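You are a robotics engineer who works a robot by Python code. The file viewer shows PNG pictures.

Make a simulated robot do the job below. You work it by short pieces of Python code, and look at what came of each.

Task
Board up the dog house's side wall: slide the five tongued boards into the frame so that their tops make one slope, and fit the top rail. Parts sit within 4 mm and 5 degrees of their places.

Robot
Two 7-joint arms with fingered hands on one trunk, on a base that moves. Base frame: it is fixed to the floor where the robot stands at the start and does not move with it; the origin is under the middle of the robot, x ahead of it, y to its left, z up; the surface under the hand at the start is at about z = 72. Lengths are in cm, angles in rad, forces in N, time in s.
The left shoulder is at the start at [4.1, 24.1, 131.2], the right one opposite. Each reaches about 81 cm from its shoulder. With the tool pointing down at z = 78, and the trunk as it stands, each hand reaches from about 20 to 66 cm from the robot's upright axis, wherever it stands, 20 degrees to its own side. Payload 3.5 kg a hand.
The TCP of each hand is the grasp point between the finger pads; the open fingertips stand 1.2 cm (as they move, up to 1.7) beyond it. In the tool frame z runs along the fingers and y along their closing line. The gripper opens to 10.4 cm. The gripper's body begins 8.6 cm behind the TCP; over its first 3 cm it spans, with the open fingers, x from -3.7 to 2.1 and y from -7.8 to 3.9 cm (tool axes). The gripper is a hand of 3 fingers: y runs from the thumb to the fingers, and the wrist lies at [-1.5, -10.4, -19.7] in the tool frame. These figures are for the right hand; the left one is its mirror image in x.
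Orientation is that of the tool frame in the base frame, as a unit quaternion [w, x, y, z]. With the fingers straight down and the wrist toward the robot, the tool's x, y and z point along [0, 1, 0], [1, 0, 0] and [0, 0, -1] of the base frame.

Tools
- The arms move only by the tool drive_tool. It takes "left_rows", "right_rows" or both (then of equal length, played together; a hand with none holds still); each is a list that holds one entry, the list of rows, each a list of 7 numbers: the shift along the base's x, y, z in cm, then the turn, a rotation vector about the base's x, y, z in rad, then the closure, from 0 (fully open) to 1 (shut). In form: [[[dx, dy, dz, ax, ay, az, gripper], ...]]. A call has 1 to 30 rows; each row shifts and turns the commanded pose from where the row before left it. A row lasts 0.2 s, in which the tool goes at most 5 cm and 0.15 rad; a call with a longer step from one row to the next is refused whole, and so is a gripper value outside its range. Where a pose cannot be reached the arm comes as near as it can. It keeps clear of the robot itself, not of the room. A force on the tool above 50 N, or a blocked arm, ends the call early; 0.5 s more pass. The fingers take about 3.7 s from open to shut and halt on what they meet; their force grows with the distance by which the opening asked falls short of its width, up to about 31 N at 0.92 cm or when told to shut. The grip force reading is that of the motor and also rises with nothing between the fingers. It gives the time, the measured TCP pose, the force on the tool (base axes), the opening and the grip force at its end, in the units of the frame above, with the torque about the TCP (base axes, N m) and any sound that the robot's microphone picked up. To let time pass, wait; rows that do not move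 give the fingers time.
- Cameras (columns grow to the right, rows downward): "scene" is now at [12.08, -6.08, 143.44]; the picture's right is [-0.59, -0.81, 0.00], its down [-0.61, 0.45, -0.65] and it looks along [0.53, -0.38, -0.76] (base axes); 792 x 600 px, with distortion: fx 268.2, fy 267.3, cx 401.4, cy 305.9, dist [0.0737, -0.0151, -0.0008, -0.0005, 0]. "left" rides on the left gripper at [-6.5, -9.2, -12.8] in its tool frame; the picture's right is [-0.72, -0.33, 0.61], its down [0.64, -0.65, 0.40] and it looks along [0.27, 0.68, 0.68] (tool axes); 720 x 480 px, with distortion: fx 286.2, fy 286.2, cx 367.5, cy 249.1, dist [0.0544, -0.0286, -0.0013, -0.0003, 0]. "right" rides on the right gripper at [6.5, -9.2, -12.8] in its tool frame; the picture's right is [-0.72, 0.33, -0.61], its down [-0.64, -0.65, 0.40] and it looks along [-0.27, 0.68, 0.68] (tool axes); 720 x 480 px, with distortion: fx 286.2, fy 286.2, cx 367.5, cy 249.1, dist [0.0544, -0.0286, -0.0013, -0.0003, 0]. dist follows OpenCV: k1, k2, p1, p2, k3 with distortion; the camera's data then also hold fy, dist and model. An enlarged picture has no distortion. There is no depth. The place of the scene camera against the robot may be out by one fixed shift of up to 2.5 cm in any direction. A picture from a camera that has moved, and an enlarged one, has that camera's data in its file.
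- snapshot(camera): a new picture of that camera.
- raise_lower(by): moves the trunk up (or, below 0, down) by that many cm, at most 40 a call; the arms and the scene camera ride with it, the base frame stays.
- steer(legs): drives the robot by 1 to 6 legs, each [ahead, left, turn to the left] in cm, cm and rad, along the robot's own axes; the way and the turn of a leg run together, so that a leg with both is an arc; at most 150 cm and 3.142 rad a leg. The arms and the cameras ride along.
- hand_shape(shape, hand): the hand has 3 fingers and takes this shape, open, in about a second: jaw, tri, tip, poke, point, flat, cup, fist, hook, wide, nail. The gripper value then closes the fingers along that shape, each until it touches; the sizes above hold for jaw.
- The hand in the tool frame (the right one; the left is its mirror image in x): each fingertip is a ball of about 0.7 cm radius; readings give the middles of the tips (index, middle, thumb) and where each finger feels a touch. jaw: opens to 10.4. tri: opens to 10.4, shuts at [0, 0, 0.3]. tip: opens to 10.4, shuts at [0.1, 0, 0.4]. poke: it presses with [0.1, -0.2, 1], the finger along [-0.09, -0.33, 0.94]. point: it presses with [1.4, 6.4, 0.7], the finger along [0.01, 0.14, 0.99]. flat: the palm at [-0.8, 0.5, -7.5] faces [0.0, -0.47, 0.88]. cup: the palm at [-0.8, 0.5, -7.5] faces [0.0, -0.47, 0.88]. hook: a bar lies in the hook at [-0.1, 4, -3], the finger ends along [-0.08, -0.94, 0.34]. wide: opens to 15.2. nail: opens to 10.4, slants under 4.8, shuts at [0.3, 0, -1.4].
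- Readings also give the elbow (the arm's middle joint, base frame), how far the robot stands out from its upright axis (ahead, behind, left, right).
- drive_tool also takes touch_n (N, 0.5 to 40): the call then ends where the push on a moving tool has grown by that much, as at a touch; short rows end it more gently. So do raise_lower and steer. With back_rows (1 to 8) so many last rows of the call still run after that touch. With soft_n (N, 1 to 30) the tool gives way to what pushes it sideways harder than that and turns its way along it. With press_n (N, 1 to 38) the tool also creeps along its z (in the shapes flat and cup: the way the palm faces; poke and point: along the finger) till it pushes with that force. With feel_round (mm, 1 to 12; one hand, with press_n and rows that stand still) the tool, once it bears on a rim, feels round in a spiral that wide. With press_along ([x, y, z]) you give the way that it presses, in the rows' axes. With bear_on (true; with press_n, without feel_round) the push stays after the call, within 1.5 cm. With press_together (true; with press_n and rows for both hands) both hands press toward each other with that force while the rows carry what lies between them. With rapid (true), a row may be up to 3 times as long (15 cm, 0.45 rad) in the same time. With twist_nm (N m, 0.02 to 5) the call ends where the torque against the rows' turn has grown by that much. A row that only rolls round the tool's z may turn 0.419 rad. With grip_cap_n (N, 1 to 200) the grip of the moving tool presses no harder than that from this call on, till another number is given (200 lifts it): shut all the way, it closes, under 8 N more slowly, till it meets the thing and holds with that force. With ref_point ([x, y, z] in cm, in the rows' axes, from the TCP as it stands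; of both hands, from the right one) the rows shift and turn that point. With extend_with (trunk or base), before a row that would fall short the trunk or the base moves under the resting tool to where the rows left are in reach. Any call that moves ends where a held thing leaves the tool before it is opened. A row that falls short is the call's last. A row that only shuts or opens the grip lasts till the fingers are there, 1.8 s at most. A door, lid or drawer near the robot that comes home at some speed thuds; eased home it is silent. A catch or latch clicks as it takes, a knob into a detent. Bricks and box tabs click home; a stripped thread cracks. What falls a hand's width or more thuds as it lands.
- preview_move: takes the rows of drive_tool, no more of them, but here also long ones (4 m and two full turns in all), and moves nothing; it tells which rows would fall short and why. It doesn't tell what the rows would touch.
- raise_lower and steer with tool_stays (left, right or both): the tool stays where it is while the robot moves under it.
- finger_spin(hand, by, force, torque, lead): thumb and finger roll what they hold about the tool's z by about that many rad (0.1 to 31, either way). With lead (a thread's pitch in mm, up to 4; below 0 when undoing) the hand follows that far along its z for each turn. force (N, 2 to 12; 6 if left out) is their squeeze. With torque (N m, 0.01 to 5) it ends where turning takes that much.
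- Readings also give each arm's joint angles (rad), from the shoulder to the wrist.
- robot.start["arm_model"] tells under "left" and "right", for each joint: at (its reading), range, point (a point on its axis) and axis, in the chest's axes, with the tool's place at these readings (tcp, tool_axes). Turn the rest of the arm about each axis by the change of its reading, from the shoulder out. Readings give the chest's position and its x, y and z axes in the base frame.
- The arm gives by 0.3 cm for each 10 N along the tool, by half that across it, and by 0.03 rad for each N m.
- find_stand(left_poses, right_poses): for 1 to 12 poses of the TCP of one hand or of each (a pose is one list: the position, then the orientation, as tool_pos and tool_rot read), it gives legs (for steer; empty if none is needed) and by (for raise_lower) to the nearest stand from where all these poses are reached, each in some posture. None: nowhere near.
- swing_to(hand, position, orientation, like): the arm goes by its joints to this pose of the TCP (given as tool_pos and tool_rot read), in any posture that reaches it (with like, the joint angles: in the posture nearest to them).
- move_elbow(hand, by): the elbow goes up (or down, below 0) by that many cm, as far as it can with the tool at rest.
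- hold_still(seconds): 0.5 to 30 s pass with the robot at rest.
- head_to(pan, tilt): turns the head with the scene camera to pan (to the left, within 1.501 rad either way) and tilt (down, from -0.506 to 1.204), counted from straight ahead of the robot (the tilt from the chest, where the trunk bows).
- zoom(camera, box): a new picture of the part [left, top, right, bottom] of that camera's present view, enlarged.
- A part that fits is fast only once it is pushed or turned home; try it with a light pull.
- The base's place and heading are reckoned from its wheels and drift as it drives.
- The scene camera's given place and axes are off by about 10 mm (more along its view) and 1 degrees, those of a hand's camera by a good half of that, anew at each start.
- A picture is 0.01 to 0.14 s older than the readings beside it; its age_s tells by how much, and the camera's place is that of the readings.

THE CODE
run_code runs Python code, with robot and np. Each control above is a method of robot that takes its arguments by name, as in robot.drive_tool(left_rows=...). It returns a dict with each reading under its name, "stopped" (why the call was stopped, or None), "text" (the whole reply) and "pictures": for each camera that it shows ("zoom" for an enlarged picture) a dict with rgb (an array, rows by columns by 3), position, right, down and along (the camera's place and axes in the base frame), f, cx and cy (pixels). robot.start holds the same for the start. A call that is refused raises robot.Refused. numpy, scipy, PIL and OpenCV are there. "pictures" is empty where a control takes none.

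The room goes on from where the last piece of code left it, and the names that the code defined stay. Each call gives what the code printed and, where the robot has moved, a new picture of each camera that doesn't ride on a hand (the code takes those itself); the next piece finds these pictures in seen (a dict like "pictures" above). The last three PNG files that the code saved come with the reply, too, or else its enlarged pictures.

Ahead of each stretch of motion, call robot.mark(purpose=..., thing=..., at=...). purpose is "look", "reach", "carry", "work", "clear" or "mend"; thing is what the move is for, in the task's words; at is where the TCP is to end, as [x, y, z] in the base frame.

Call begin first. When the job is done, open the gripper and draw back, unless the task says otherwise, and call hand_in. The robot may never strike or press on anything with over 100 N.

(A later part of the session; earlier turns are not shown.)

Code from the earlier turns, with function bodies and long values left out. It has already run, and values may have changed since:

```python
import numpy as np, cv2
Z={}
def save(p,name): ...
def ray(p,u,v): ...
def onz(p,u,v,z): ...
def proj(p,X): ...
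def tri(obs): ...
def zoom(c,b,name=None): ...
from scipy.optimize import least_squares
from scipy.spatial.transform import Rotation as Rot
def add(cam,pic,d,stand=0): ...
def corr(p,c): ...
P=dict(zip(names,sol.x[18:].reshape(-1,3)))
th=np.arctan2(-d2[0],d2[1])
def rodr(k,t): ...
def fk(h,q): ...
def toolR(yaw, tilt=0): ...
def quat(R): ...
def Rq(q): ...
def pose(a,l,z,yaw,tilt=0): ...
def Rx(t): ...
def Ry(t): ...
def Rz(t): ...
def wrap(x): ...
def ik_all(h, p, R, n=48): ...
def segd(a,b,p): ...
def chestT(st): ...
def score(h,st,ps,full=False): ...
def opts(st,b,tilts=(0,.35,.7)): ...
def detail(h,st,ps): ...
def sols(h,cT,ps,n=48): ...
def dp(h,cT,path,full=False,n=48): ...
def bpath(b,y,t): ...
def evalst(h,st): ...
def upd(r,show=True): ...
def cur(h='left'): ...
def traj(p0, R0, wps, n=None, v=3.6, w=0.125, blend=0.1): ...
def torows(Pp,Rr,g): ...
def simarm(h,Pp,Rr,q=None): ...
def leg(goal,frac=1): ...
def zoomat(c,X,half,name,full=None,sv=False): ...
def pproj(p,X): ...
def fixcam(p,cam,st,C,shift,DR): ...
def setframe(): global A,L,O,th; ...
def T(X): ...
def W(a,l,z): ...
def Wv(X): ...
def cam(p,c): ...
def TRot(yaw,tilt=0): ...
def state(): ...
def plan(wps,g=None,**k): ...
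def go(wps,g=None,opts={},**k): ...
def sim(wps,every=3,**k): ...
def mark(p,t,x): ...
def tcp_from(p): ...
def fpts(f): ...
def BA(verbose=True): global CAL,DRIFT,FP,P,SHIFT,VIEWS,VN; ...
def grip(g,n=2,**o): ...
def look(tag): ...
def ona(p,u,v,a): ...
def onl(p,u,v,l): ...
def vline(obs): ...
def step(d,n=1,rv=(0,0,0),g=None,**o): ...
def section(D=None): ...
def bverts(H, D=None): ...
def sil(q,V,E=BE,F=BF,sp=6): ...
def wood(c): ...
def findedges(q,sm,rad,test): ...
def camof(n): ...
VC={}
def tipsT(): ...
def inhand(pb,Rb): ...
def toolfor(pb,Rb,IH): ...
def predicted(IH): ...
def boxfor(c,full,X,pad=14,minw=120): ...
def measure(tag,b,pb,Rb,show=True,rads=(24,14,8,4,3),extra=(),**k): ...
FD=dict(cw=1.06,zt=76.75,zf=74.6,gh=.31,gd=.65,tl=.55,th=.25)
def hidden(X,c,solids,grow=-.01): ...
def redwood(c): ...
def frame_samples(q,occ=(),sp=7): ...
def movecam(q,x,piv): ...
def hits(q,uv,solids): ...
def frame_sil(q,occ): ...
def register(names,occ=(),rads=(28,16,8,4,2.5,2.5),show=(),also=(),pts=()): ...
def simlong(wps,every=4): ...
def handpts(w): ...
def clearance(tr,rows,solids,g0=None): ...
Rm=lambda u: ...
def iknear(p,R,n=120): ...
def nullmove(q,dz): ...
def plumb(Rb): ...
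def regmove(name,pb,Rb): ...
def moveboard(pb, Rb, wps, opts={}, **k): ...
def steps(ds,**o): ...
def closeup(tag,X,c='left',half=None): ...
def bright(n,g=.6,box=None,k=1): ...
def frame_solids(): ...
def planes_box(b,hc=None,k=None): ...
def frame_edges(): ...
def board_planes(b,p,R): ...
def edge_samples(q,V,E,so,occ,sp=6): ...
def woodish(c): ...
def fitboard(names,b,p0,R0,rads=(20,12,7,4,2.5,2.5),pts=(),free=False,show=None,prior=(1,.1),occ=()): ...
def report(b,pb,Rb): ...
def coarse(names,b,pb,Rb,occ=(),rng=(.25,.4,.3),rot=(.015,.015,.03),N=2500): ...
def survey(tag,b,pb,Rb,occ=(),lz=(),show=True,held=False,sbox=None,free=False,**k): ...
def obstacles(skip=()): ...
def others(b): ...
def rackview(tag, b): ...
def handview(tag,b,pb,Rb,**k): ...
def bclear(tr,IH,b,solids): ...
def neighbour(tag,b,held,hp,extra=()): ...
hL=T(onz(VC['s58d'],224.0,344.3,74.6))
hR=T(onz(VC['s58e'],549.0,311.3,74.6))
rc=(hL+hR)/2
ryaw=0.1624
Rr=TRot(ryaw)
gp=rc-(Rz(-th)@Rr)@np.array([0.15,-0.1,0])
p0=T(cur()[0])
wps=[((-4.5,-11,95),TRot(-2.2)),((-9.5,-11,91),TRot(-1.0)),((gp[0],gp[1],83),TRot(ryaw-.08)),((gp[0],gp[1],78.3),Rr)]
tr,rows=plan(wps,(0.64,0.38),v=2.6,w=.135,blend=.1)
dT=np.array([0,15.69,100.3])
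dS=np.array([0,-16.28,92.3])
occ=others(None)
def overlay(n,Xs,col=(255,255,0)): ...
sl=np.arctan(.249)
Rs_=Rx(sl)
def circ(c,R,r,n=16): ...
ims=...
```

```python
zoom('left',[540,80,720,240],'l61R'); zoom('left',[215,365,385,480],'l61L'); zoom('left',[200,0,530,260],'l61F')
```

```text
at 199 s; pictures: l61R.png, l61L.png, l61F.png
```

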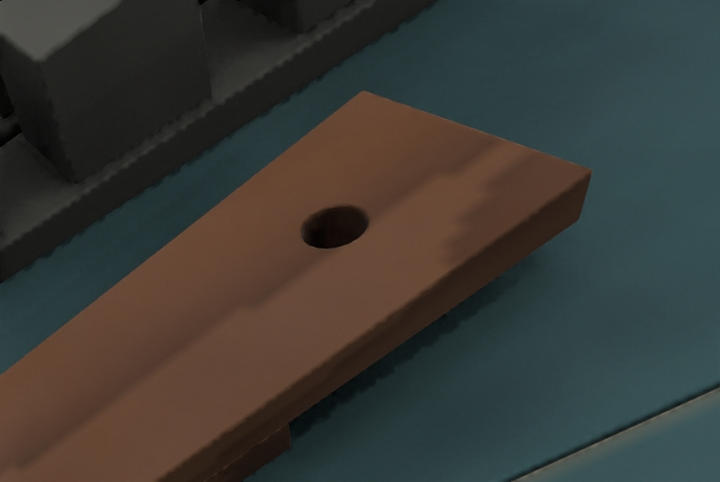

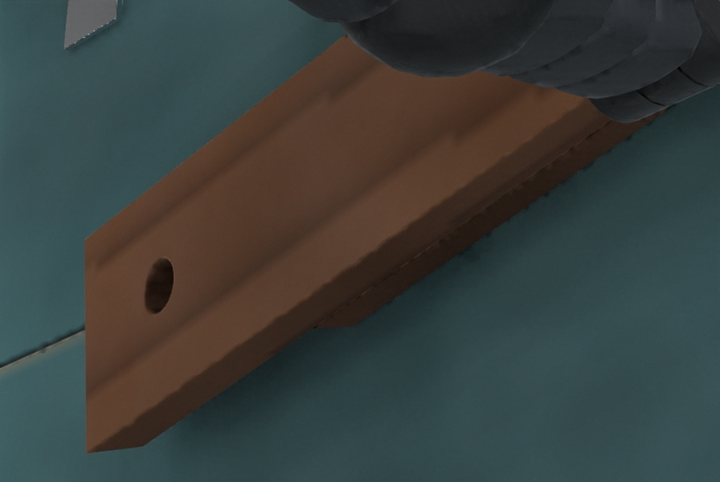

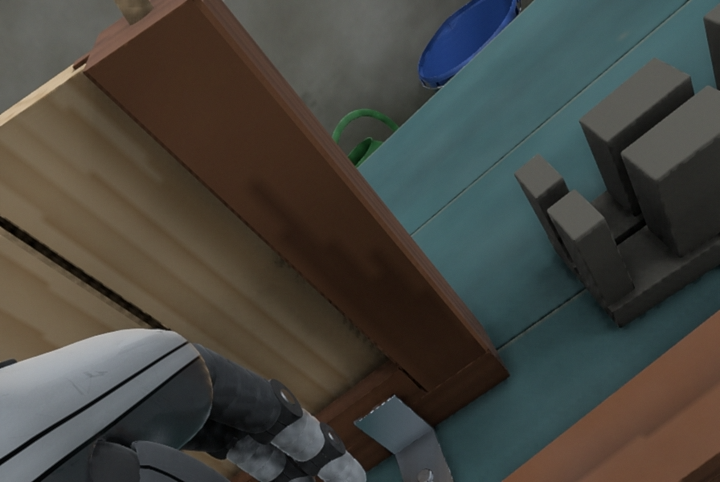

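```python
RD=np.array([18.93,1.99,1.2,13.7,1.0,16.47,.45])  # half length, half width, slab, lip half length, lip height, hole half spacing, hole radius
def rverts(d):
    Lh,w,t,Ll,hl,hs,hr=d; V=[];E=[]
    for z in(0,-t): V+=[(-w,-Lh,z),(w,-Lh,z),(w,Lh,z),(-w,Lh,z)]
    E+=[(0,1),(1,2),(2,3),(3,0),(4,5),(6,7),(0,4),(1,5),(2,6),(3,7)]
    V+=[(-w,-Ll,-t),(-w,Ll,-t),(-w,-Ll,-t-hl),(-w,Ll,-t-hl)]; E+=[(4,8),(9,7),(8,10),(9,11),(10,11)]
    for s in(-1,1):
        n0=len(V); N=12; k=1/np.cos(np.pi/N)
        V+=[(k*hr*np.cos(2*np.pi*i/N),s*hs+k*hr*np.sin(2*np.pi*i/N),0) for i in range(N)]; E+=[(n0+i,n0+(i+1)%N) for i in range(N)]
    return np.array(V,float),E
RE=rverts(RD)[1]
def rail_planes(p,R,d=None):
    Lh,w,t,Ll,hl,hs,hr=RD if d is None else d; o=[]
    for bx in((-w,w,-Lh,Lh,-t,0),(-w,w,-Ll,Ll,-t-hl,-t)):
        pl=planes_box(bx); n=pl[:,:3]@R.T; o.append(np.c_[n,pl[:,3]+n@p])
    return o
def rail_samples(q,p,R,d=None,sp=6,occ=()):
    d=RD if d is None else d
    return edge_samples(q,Wv(p+rverts(d)[0]@R.T),RE,rail_planes(p,R,d),list(occ),sp)
def eres(q,m,V):
    if not m: return np.zeros(0)
    I,J,t,pt,n=map(np.array,zip(*m)); return ((pproj(q,V[I]+t[:,None]*(V[J]-V[I]))-pt)*n).sum(1)
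def rob(e,sc): return np.sign(e)*sc*np.sqrt(np.log1p((e/sc)**2))
def showrail(q,p,R,g=.7,frame=False):
    im=np.ascontiguousarray((255*(q['rgb']/255.)**g).astype(np.uint8))
    for s_ in rail_samples(q,p,R,sp=9): cv2.circle(im,tuple(np.round(s_[3]*16).astype(int)),12,(0,255,255),-1,cv2.LINE_AA,4)
    if frame:
        for s_ in frame_samples(q,rail_planes(p,R)+others(None),10): cv2.circle(im,tuple(np.round(s_[3]*16).astype(int)),10,(255,255,0),-1,cv2.LINE_AA,4)
    return im
sn=['s60L','s60R','s58d','s58e']; ln=['l61L','l61R']
p_0=rc.copy(); R_0=Rz(ryaw); x=np.zeros(6+6+7)
def PRx(x): return p_0+x[:3],Rot.from_rotvec(x[3:6]).as_matrix()@R_0
def qs_(x):
    q0=[cam(Z[n],'left') for n in ln]; return [VC[n] for n in sn]+[movecam(q,x[6:12],q0[0]['position']) for q in q0]
pts=[(4,2,(86,238)),(4,3,(88,452)),(4,7,(146,446)),(5,1,(363,90)),(5,0,(592,171)),(5,4,(579,220))]
def res(x,M,sc,usep):
    p,R=PRx(x); V=Wv(p+rverts(RD+x[12:])[0]@R.T); qs=qs_(x)
    r=[x/np.array([1,1,.05,.002,.002,.1]+[.2]*3+[.007]*3+[.3]*7)]+[rob(eres(q,m,V),sc) for q,m in zip(qs,M)]
    if usep: r+=[pproj(qs[i],V[j])[0]-uv for i,j,uv in pts]+[x[:6]*1e3,x[12:]*10]
    return np.concatenate(r)
x=least_squares(res,x,args=([[]]*6,1,True)).x; print(x)
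for rad in(12,6,3,2.5):
    M=[findedges(q,rail_samples(q,*PRx(x),RD+x[12:]),rad,lambda i,o:redwood(i)|redwood(o)) for q in qs_(x)]
    x=least_squares(res,x,args=(M,max(rad/4,.7),False)).x
print([len(m) for m in M],np.median(abs(res(x,M,99,False)[19:])));print(x[:6],x[6:12],RD+x[12:])
RD=RD+x[12:]; pr,Rrl=PRx(x); print(pr,Rrl)
qq=qs_(x); save(np.vstack([showrail(qq[4],pr,Rrl),showrail(qq[5],pr,Rrl)]),'rfit'); save(np.vstack([showrail(qq[0],pr,Rrl),showrail(qq[1],pr,Rrl)]),'rfit2')
```

```text
[ 0.     0.    -0.     0.    -0.     0.    -0.1   -0.001  0.234 -0.001  0.002 -0.001 -0.062 -0.016  0.069  0.     0.     0.     0.   ]
[308, 279, 333, 323, 345, 248] 0.2813021456928496
[-0.009 -0.017 -0.012  0.002 -0.001  0.   ] [-0.078 -0.098  0.247  0.001  0.004 -0.001] [18.941  1.982  1.246 13.663  1.021 16.46   0.466]
[-10.92  -10.974  74.588] [[ 0.987 -0.162 -0.001]
 [ 0.162  0.987 -0.002]
 [ 0.002  0.001  1.   ]]
at 199 s; pictures: rfit.png, rfit2.png
```

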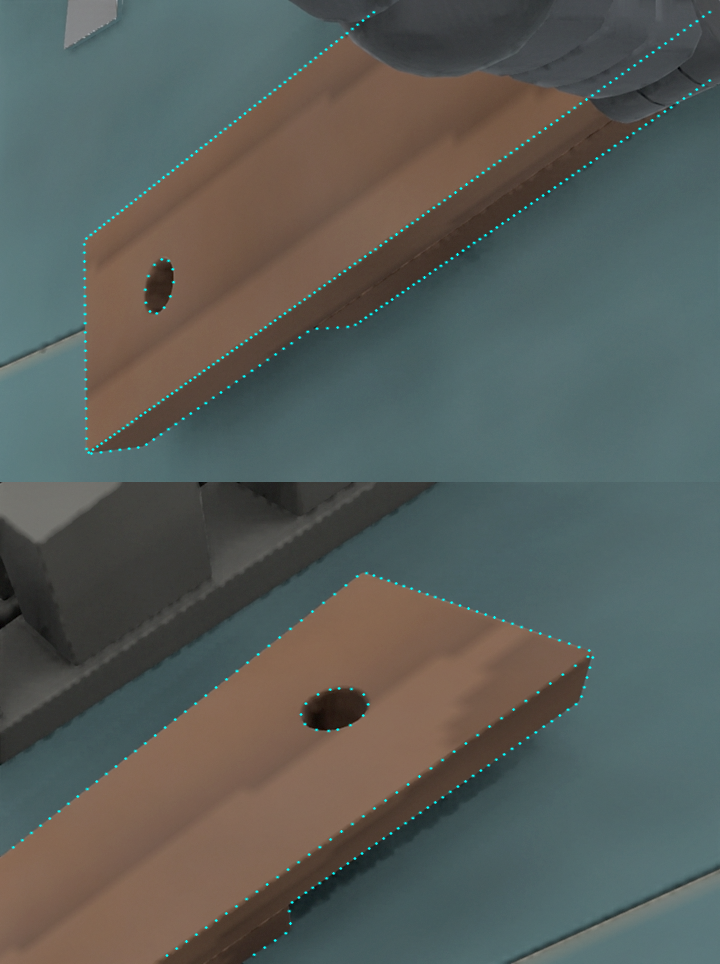

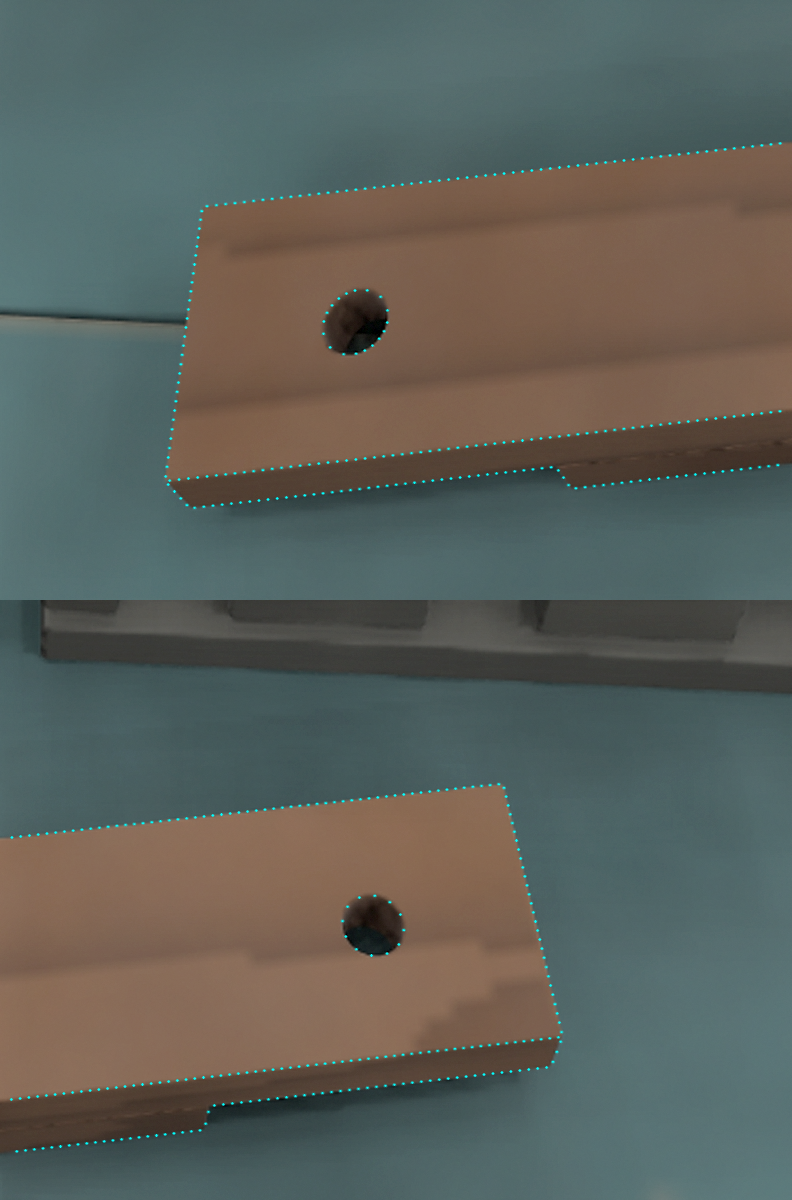

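```python
gp=np.array([-10.70,-10.94,73.7])
mark('reach','top rail',gp)
r=go([(gp,Rr)],g=.47,v=1.6)
r=grip(1,2,grip_cap_n=15); print(r.get('left_touch'))
def fitrail(names,p0,R0,rads=(14,7,3,2.5),prior=(1,.1),qs=None,show=None,frame=False,occ=(),test=None):
    qs=[camof(n) for n in names] if qs is None else qs; x=np.zeros(6); V0=rverts(RD)[0]
    PR=lambda x:(p0+x[:3],Rot.from_rotvec(x[3:6]).as_matrix()@R0)
    def res(x,M,sc):
        p,R=PR(x); V=Wv(p+V0@R.T); return np.concatenate([x/([prior[0]]*3+[prior[1]]*3)]+[rob(eres(q,m,V),sc) for q,m in zip(qs,M)])
    for rad in rads:
        tst=(lambda i,o:redwood(i)^redwood(o)) if rad>6 else (lambda i,o:redwood(i)|redwood(o))
        M=[findedges(q,rail_samples(q,*PR(x),occ=occ),rad,test or tst) for q in qs]
        x=least_squares(res,x,args=(M,max(rad/4,.7))).x
    p,R=PR(x); print('rail n',[len(m) for m in M],'err',np.median(abs(res(x,M,99)[6:])).round(2),'p',p,'rotvec',Rot.from_matrix(R).as_rotvec())
    if show:
        ims=[showrail(q,p,R,frame=frame) for q in qs]; wd=max(i.shape[1] for i in ims)
        save(np.vstack([np.pad(i,((0,0),(0,wd-i.shape[1]),(0,0))) for i in ims]),show)
    return p,R
def railview(tag,p,R,**k):
    look(tag); ns=[]
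    for s,nm in((1,'L'),(-1,'R')):
        X=p+np.array([(a_,s*y_,z_) for a_ in(-2,2) for y_ in(12,19) for z_ in(0,-2.3)])@R.T
        n='l'+tag+nm; Z[n]=zoom('left',boxfor('left',Z['l'+tag],X,12)); ns.append(n)
    return fitrail(ns,p,R,show='rf'+tag,**k)
pr1,Rr1=railview('62',np.array([-10.79,-10.88,74.38]),Rz(ryaw),rads=(24,14,7,3,2.5))
print('tips in rail',((tipsT()-pr1)@Rr1).round(2)); IHr=inhand(pr1,Rr1); print(IHr); save(Z['l62'],'l62')
```

```text
t 200.8 stop None | tcp [-10.7   -11.027  73.56 ] y [ 0.987  0.16  -0.   ] z [-0.001  0.003 -1.   ] 
 F [-0.058 -0.443  0.2  ] M [-0.032 -0.    -0.01 ] w 5.45 gf 0.1 tips [[-0.66, 3.51, 0.38], [1.02, 3.36, 0.38], [0.07, -3.52, 0.26]] 
 q [0.255, 0.691, -1.21, 1.716, -0.185, -1.37, 1.99] elbow [-21.  13. 107.] chest [12.94, -28.22, 131.16]
t 202.6 stop None | tcp [-10.695 -10.982  73.57 ] y [ 0.987  0.16  -0.   ] z [-0.001  0.003 -1.   ] 
 F [-0.248 -0.509  0.8  ] M [-0.022 -0.029 -0.03 ] w 3.43 gf 15.1 tips [[-0.59, 2.19, 0.3], [1.13, 2.15, 0.38], [-0.07, -2.82, 0.32]] 
 q [0.255, 0.691, -1.208, 1.717, -0.185, -1.37, 1.988] elbow [-21.  13. 107.] chest [12.94, -28.21, 131.16]
[[-0.62, 1.65, 0.29], [1.07, 1.7, 0.37], [0.04, -2.34, 0.26]]
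rail n [312, 271] err 0.27 p [-10.904 -10.905  74.429] rotvec [ 0.001 -0.007  0.163]
tips in rail [[ 2.37 -0.7  -1.18]
 [ 2.34  1.02 -1.25]
 [-2.63 -0.18 -1.16]]
(array([ 0.112, -0.194, -0.859]), array([[ 0.001,  1.   ,  0.002],
       [ 1.   , -0.001, -0.007],
       [-0.007,  0.002, -1.   ]]))
at 203 s; pictures: scene, rf62.png, l62.png
```

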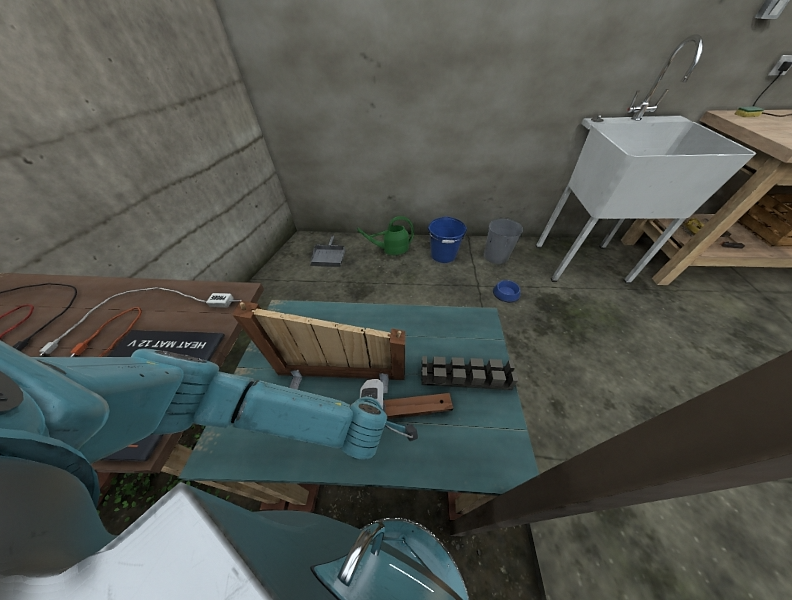

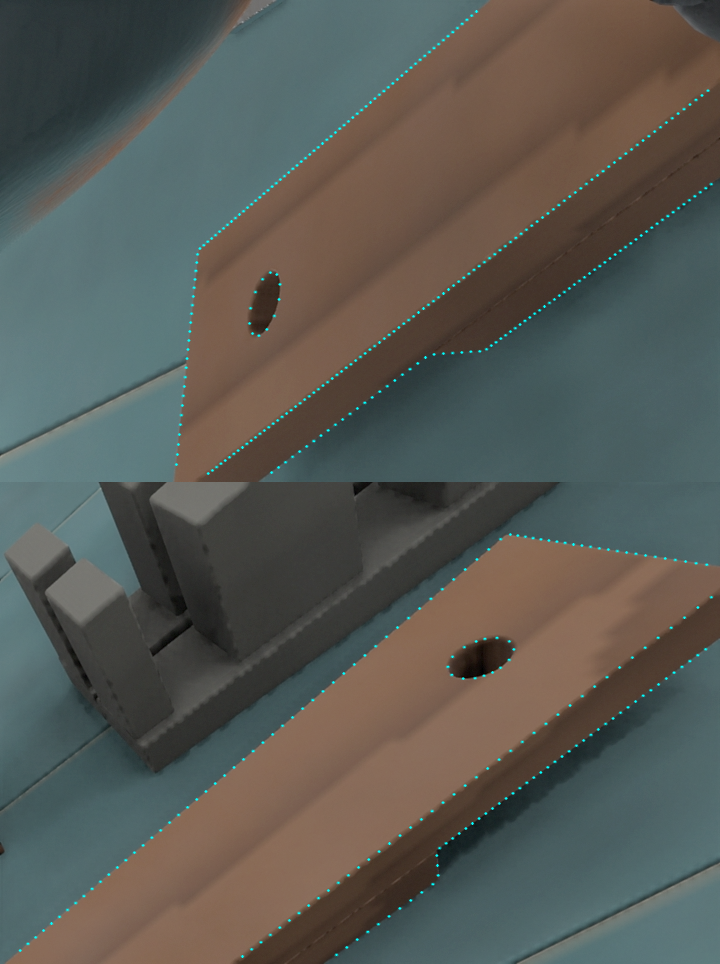

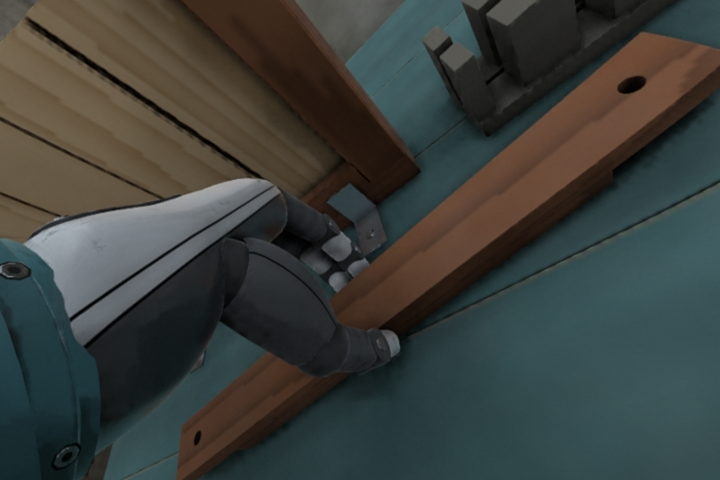

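```python
nS=Rs_[:,2]; eS=Rs_[:,1]
dT=T(P['dT']); dS=T(P['dS']); dmid=(dT+dS)/2; dlen=(dmid[2]-(FD['hc']+FD['k']*dmid[1]))*nS[2]; seat=dmid+nS*(RD[2]-dlen); print(dlen,seat)
w1=[(pr1+[0,0,2.5],Rr1),(seat+nS*3.2+eS*-9+[-8.0,0,0],Rs_)]
w2=[(seat+nS*3.2+eS*-1+[-1,0,0],Rs_),(seat+nS*2.8,Rs_)]
tw=[toolfor(p_,R_,IHr) for p_,R_ in w1+w2]
sim(tw,every=2,v=1.7,w=.05,blend=.05)
tr,rows=plan(tw,v=1.7,w=.05,blend=.05); print(len(rows[0]),clearance(tr,rows,obstacles(),1))
def railclear(tr,ih):
    g=np.array([(a_,y_,-1.25 if abs(y_)>13.7 else -2.27) for a_ in(-2,0,2) for y_ in np.linspace(-18.9,18.9,55)]); o=[]
    for p,R in zip(tr[0],tr[1].as_matrix()):
        X=T(p+(ih[0]+g@ih[1].T)@R.T); o.append((min(np.linalg.norm(np.maximum(X@pl[:,:3].T-pl[:,3],0),axis=1).min() for pl in obstacles()),X[:,2].min()-72.15))
    return np.round(o,1).T
print(railclear(tr,IHr))
```

```text
1.8939197270644075 [ 0.    -0.14  95.712]
[-10.7 -11.   73.6] [ 0.25  0.69 -1.21  1.72 -0.19 -1.37  1.99] [-21.  13. 107.] 0.0
[-10.7 -11.   75.3] [ 0.26  0.72 -1.2   1.79 -0.17 -1.42  1.97] [-21.  14. 107.] 0.0
[-10.3 -10.8  78.5] [ 0.28  0.77 -1.19  1.92 -0.12 -1.51  1.9 ] [-20.  15. 108.] 0.0
[ -9.9 -10.6  81.8] [ 0.32  0.81 -1.17  2.02 -0.06 -1.61  1.83] [-19.  15. 109.] 0.0
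[ -9.4 -10.3  85. ] [ 0.36  0.84 -1.15  2.12 -0.01 -1.7   1.75] [-18.  15. 110.] 0.0
[ -8.9 -10.1  88.2] [ 0.41  0.87 -1.13  2.21  0.06 -1.79  1.68] [-17.  15. 111.] 0.0
[-8.4 -9.9 91.5] [ 0.47  0.88 -1.1   2.28  0.13 -1.89  1.61] [-16.  15. 112.] 0.0
[-7.9 -9.6 94.6] [ 0.53  0.9  -1.06  2.34  0.2  -1.97  1.54] [-15.  15. 113.] 0.0
[-6.4 -7.9 96.2] [ 0.54  0.98 -1.01  2.37  0.27 -1.94  1.51] [-14.  17. 115.] 0.0
[-4.2 -5.5 96.8] [ 0.53  1.09 -0.96  2.36  0.33 -1.84  1.49] [-14.  19. 118.] 0.0
[-2.  -3.1 97.4] [ 0.51  1.2  -0.92  2.34  0.39 -1.72  1.47] [-15.  21. 120.] 0.0
[-0.2 -1.1 97.6] [ 0.5   1.29 -0.89  2.3   0.43 -1.62  1.45] [-15.  23. 122.] 0.0
[ 0.2 -0.7 97.6] [ 0.5   1.3  -0.89  2.29  0.44 -1.59  1.44] [-15.  23. 123.] 0.0
every row is in reach
left fingertips at the last pose, as now bent (base frame): [[67.2, -29.6, 97.3], [67.8, -28.0, 97.6], [62.7, -27.4, 97.5]]
23 [3.  3.  3.1 3.7 4.3 4.  3.7 3.4 3.1 2.8 2.5 2.3 2.7 3.6 4.8 5.2 4.7 3.8 3.2 2.8 2.6 2.5 2.3 2.3]
[[ 2.8  2.8  2.7  2.7  2.8  3.2  3.9  4.9  5.9  5.9  5.7  5.5  5.3  5.1  4.9  4.5  3.6  2.7  2.   0.9  0.5  1.2  1.   0.8]
 [-0.   0.5  1.7  3.2  4.5  5.9  7.2  8.6 10.  11.3 12.7 14.1 15.4 16.6 17.8 18.6 19.1 19.4 19.7 20.  20.3 20.5 20.6 20.5]]
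at 203 s; pictures: scene
```

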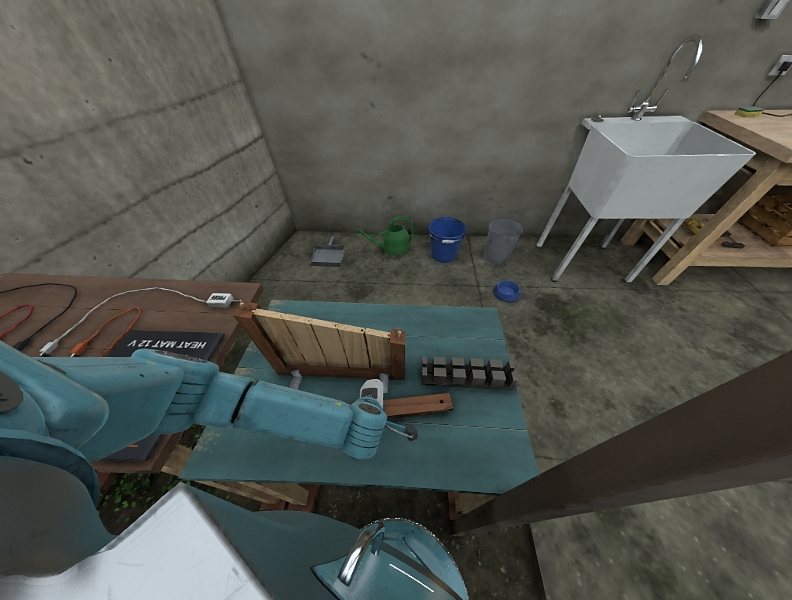

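```python
print([j['range'] for j in robot.start['arm_model']['left']['joints']] if 'joints' in robot.start['arm_model']['left'] else robot.start['arm_model']['left'].keys())
mark('carry','top rail',toolfor(seat,Rs_,IHr)[0])
w1=[(pr1+[0,0,2.5],Rr1),(seat+nS*2.8+eS*-6.5+[-7.3,0,0],Rs_)]
tw=[toolfor(p_,R_,IHr) for p_,R_ in w1]
sim(tw,every=6,v=1.5,w=.05,blend=.05)
r=go(tw,v=1.5,w=.05,blend=.05)
def pred(ih):
    p,R=cur(); Rt=Rz(-th)@R; return T(p)+Rt@ih[0],Rt@ih[1]
pr2,Rr2=railview('63',*pred(IHr),rads=(24,14,7,3,2.5),frame=True)
print('tips in rail',((tipsT()-pr2)@Rr2).round(2)); IHr2=inhand(pr2,Rr2); print(IHr2); save(Z['l63'],'l63')
```

```text
dict_keys(['at', 'range', 'point', 'axis', 'slides', 'tcp', 'tool_axes'])
[-10.7 -11.   73.6] [ 0.25  0.69 -1.21  1.72 -0.19 -1.37  1.99] [-21.  13. 107.] 0.0
[ -9.9 -10.1  80.7] [ 0.3   0.81 -1.17  1.99 -0.08 -1.56  1.86] [-19.  15. 109.] 0.0
[-8.4 -8.4 89. ] [ 0.4   0.93 -1.11  2.25  0.08 -1.77  1.68] [-16.  17. 113.] 0.0
[-7.1 -7.  96. ] [ 0.52  1.01 -1.03  2.4   0.26 -1.94  1.54] [-14.  17. 115.] 0.0
every row is in reach
left fingertips at the last pose, as now bent (base frame): [[58.3, -33.1, 95.7], [58.9, -31.5, 96.0], [53.8, -30.9, 95.9]]
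t 206.6 stop None | tcp [-7.216 -6.84  96.24 ] y [ 1.     0.005 -0.005] z [-0.006  0.238 -0.971] 
 F [ 0.287 -0.218 -1.2  ] M [-0.     0.032 -0.02 ] w 3.32 gf 15.5 tips [[-0.6, 2.09, 0.35], [1.13, 2.15, 0.38], [-0.07, -2.82, 0.32]] 
 q [0.508, 1.011, -1.012, 2.41, 0.253, -1.943, 1.536] elbow [-15.  18. 115.] chest [12.98, -28.24, 131.03]
rail n [269, 273] err 0.22 p [-7.51  -7.119 96.916] rotvec [0.235 0.007 0.012]
tips in rail [[ 2.39 -0.5  -1.07]
 [ 2.46  1.23 -1.09]
 [-2.52  0.06 -1.05]]
(array([-0.109, -0.299, -0.721]), array([[ 0.007,  1.   ,  0.005],
       [ 1.   , -0.007,  0.002],
       [ 0.002,  0.005, -1.   ]]))
at 207 s; pictures: scene, rf63.png, l63.png
```

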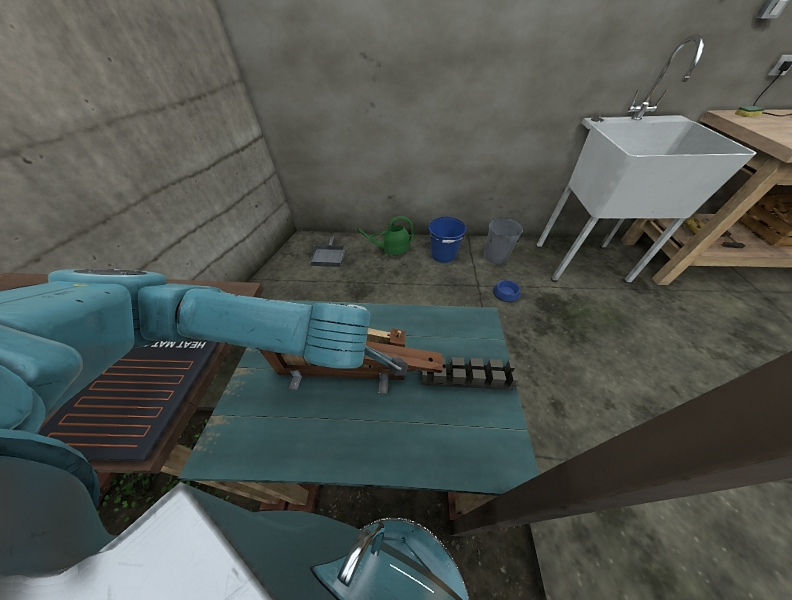

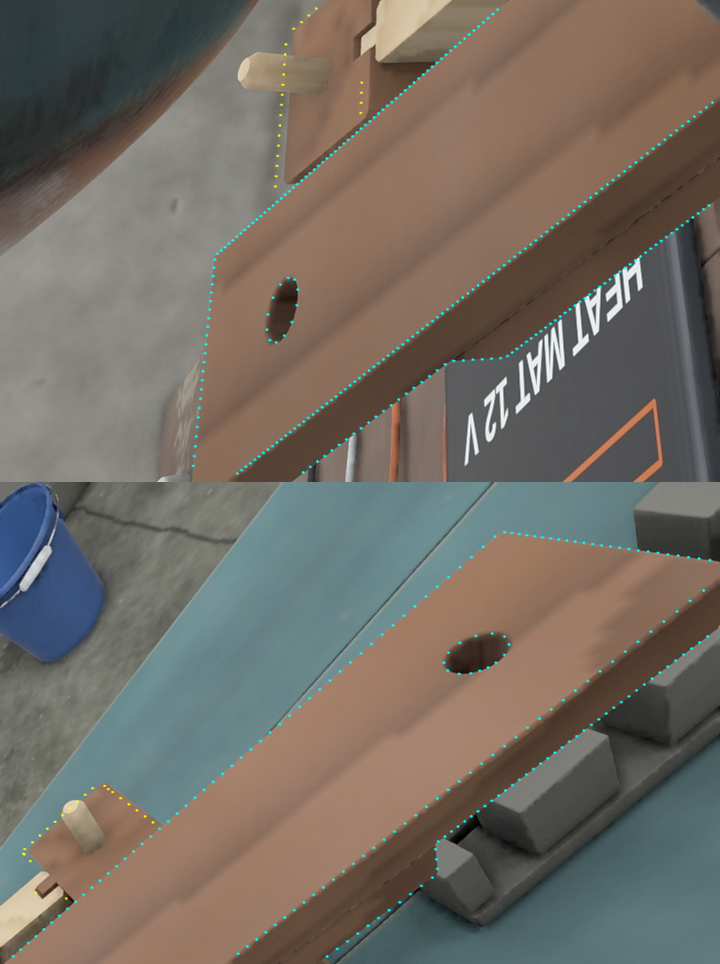

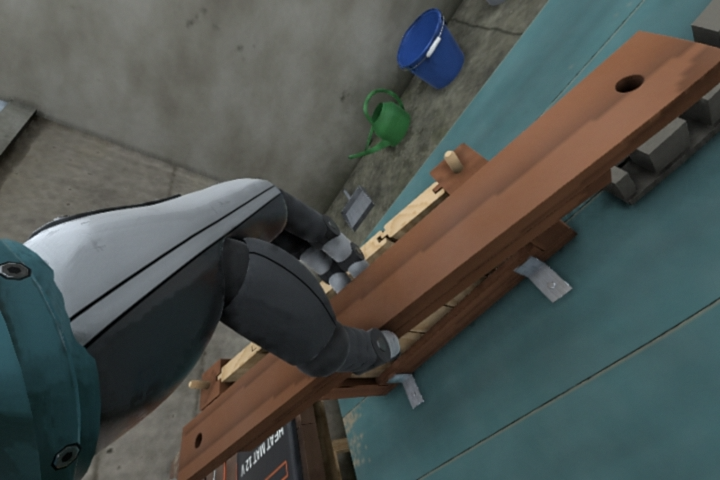

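```python
w2=[(seat+nS*3.1+eS*-2.0+[-3.4,0,0],Rs_),(seat+nS*3.0+[-.3,0,0],Rs_),(seat+nS*2.55+[.05,0,0],Rs_)]
tw=[toolfor(p_,R_,IHr2) for p_,R_ in w2]
tr,rows=plan(tw,v=1.4,w=.05,blend=.08); cl=railclear(tr,IHr2)[0]; print(cl); assert cl.min()>.45
r=go(tw,v=1.4,w=.05,blend=.08)
pr3,Rr3=railview('64',*pred(IHr2),rads=(14,7,3,2.5),frame=True)
print('tips in rail',((tipsT()-pr3)@Rr3).round(2)); IHr3=inhand(pr3,Rr3); print(IHr3); save(Z['l64'],'l64')
zoom('scene',[340,300,432,400],'s64a')
```

```text
[4.4 4.1 3.4 2.7 2.3 1.6 1.  1.1 1.2 0.8 0.6]
t 209.0 stop None | tcp [ 0.533 -0.451 97.37 ] y [ 1.    -0.011 -0.   ] z [ 0.003  0.248 -0.969] 
 F [-0.153 -0.476 -2.   ] M [ 0.003 -0.009  0.02 ] w 3.33 gf 14.9 tips [[-0.6, 2.09, 0.35], [1.13, 2.15, 0.38], [-0.07, -2.82, 0.32]] 
 q [0.478, 1.306, -0.876, 2.285, 0.422, -1.576, 1.428] elbow [-15.  23. 123.] chest [12.99, -28.24, 131.03]
rail n [50, 160] err 0.82 p [ 0.029 -0.776 98.117] rotvec [ 0.249 -0.027 -0.004]
tips in rail [[ 2.56 -0.49 -1.22]
 [ 2.63  1.24 -1.25]
 [-2.35  0.09 -1.07]]
(array([-0.135, -0.501, -0.805]), array([[ 0.01 ,  1.   ,  0.002],
       [ 1.   , -0.01 , -0.025],
       [-0.025,  0.002, -1.   ]]))
at 209 s; pictures: scene, rf64.png, l64.png, s64a.png
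```

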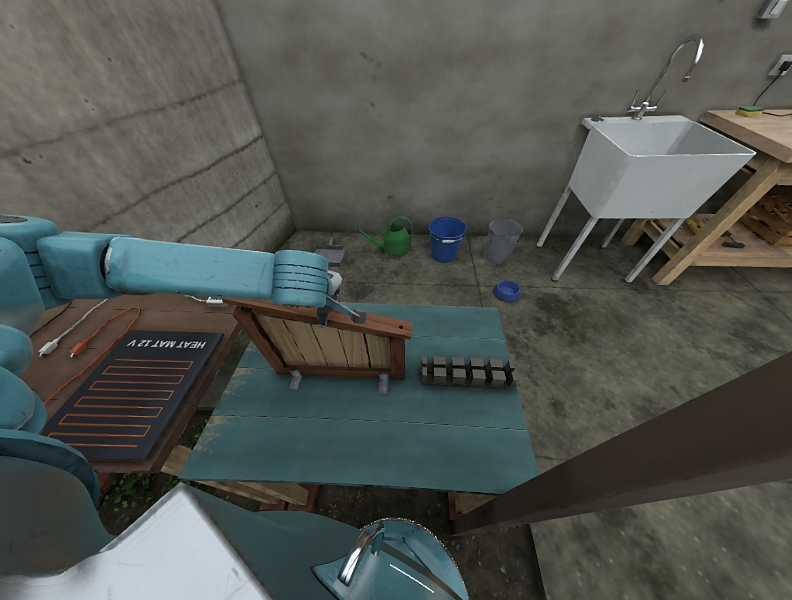

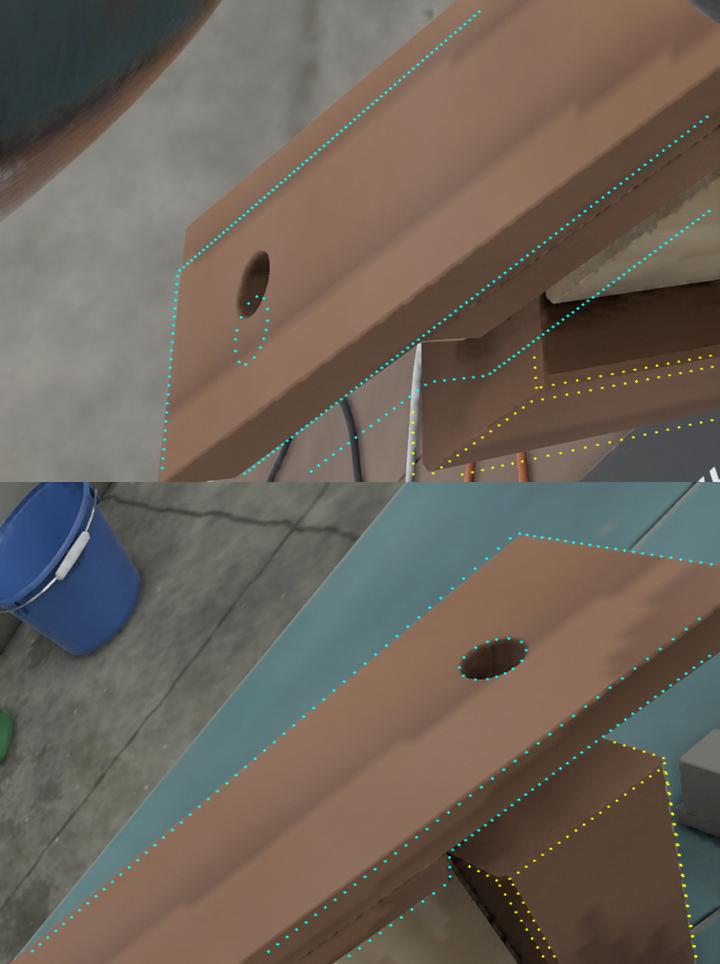

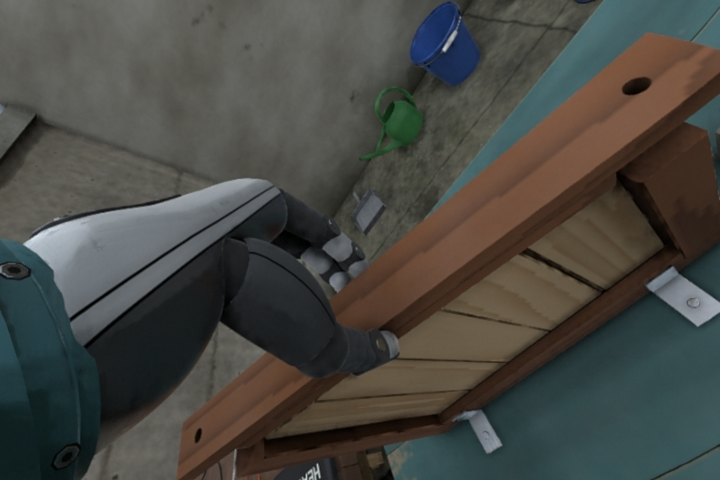

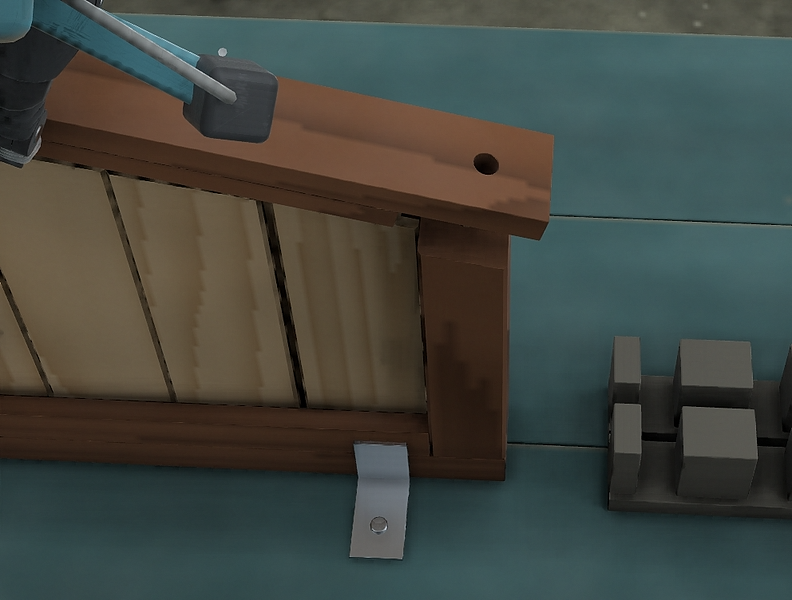

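```python
def railinit(pts,p0,R0):
    PR=lambda x:(p0+x[:3],Rot.from_rotvec(x[3:6]).as_matrix()@R0)
    def res(x):
        p,R=PR(x); return np.concatenate([x/np.array([1]*3+[.05]*3)]+[pproj(camof(n),Wv(p+R@np.array(X,float)))[0]-uv for n,X,uv in pts])
    s=least_squares(res,np.zeros(6)); print('init',np.abs(s.fun[6:]).max().round(1)); return PR(s.x)
Lh,w_,t_,Ll,hl_,hs,hr=RD
pi_,Ri_=railinit([('l64L',(0,hs,0),(253.5,284)),('l64L',(w_,Lh,0),(187,229)),('l64L',(-w_,Ll,-t_),(419,341)),('l64R',(0,-hs,0),(493,177)),('l64R',(w_,-Lh,0),(519,52)),('l64R',(-w_,-Ll,-t_),(451,367))],*pred(IHr2))
pr3,Rr3=fitrail(['l64L','l64R'],pi_,Ri_,rads=(4,3,2.5),show='rf64')
print('tips in rail',((tipsT()-pr3)@Rr3).round(2)); IHr3=inhand(pr3,Rr3); print(IHr3)
zoom('scene',[215,290,347,390],'s64b'); zoom('left',[540,100,720,330],'l64F'); Z['l64G']=zoom('left',[225,380,480,480])
```

```text
init 2.3
rail n [297, 247] err 0.31 p [ 0.358 -0.764 98.128] rotvec [ 0.248 -0.003 -0.023]
tips in rail [[ 2.26 -0.46 -1.17]
 [ 2.3   1.28 -1.2 ]
 [-2.65  0.02 -1.12]]
(array([-0.117, -0.171, -0.813]), array([[-0.011,  1.   ,  0.002],
       [ 1.   ,  0.011, -0.003],
       [-0.003,  0.002, -1.   ]]))
at 209 s; pictures: rf64.png, s64b.png, l64F.png
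```

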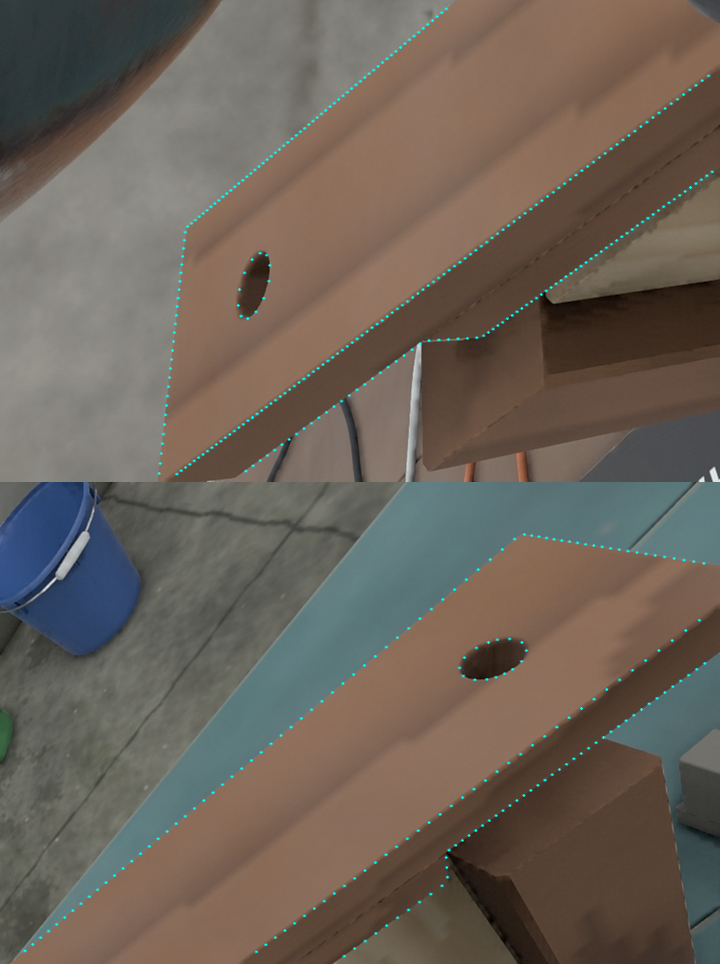

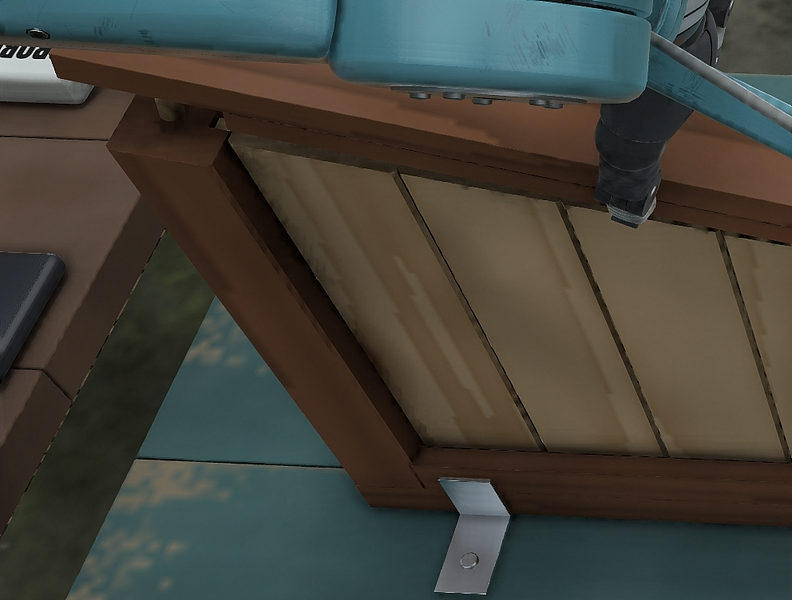

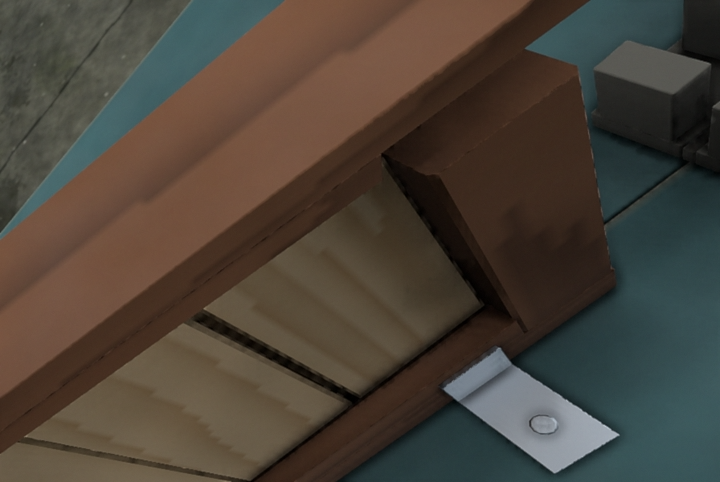

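```python
def holeoff(p,R):
    o=[]
    for s,d in((1,dT),(-1,dS)): o.append((p+R@np.array([0,s*RD[5],-RD[2]])-d)@Rs_)
    return np.round(o,3)
def regrail(ln,sn,p,R,show=None):
    occ=rail_planes(p,R)+others(None)
    register(ln,occ,rads=(24,14,8,4,2.5,2.5)); p1,R1=regmove(ln[0],p,R); print('hand',holeoff(p1,R1).tolist(),Rot.from_matrix(Rs_.T@R1).as_rotvec())
    register(sn,rail_planes(p1,R1)+others(None))
    p2,R2=fitrail(sn,p1,R1,rads=(4,3,2.5),prior=(.1,.005)); print('scene',holeoff(p2,R2).tolist())
    p3,R3=fitrail(ln+sn,p1,R1,rads=(3,2.5)); print('both',holeoff(p3,R3).tolist(),Rot.from_matrix(Rs_.T@R3).as_rotvec())
    if show:
        for ns,tg in((ln,'l'),(sn,'s')):
            ims=[showrail(VC[n],p1,R1,frame=True) for n in ns]; ims=[np.pad(i,((0,610-i.shape[0] if tg=='s' else 490-i.shape[0]),(0,0),(0,0))) for i in ims]
            if len(ims)%2: ims.append(ims[0]*0)
            save(np.vstack([np.hstack(ims[i:i+2]) for i in range(0,len(ims),2)]),show+tg)
    return p3,R3
pv,Rv=regrail(['l64L','l64R','l64F','l64G'],['s64a','s64b'],pr3,Rr3,show='rg64')
```

```text
reg ['l64L', 'l64R', 'l64F', 'l64G'] [105, 98, 155, 218] 0.42 [-0.125  0.078  0.139 -0.001 -0.     0.   ]
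hand [[0.597, 0.067, 0.766], [-0.112, 0.112, 0.669]] [ 0.003 -0.006 -0.022]
reg ['s64a', 's64b'] [172, 253] 0.32 [ 0.012 -0.065  0.027 -0.     0.    -0.001]
rail n [235, 183] err 0.14 p [ 0.229 -0.708 98.281] rotvec [ 0.248  0.007 -0.021]
scene [[0.58, 0.052, 0.793], [-0.132, 0.098, 0.68]]
rail n [299, 252, 215, 169, 234, 184] err 0.25 p [ 0.245 -0.687 98.269] rotvec [ 0.247  0.005 -0.022]
both [[0.603, 0.069, 0.765], [-0.12, 0.115, 0.675]] [ 0.003  0.002 -0.022]
at 209 s; pictures: rg64l.png, rg64s.png
```

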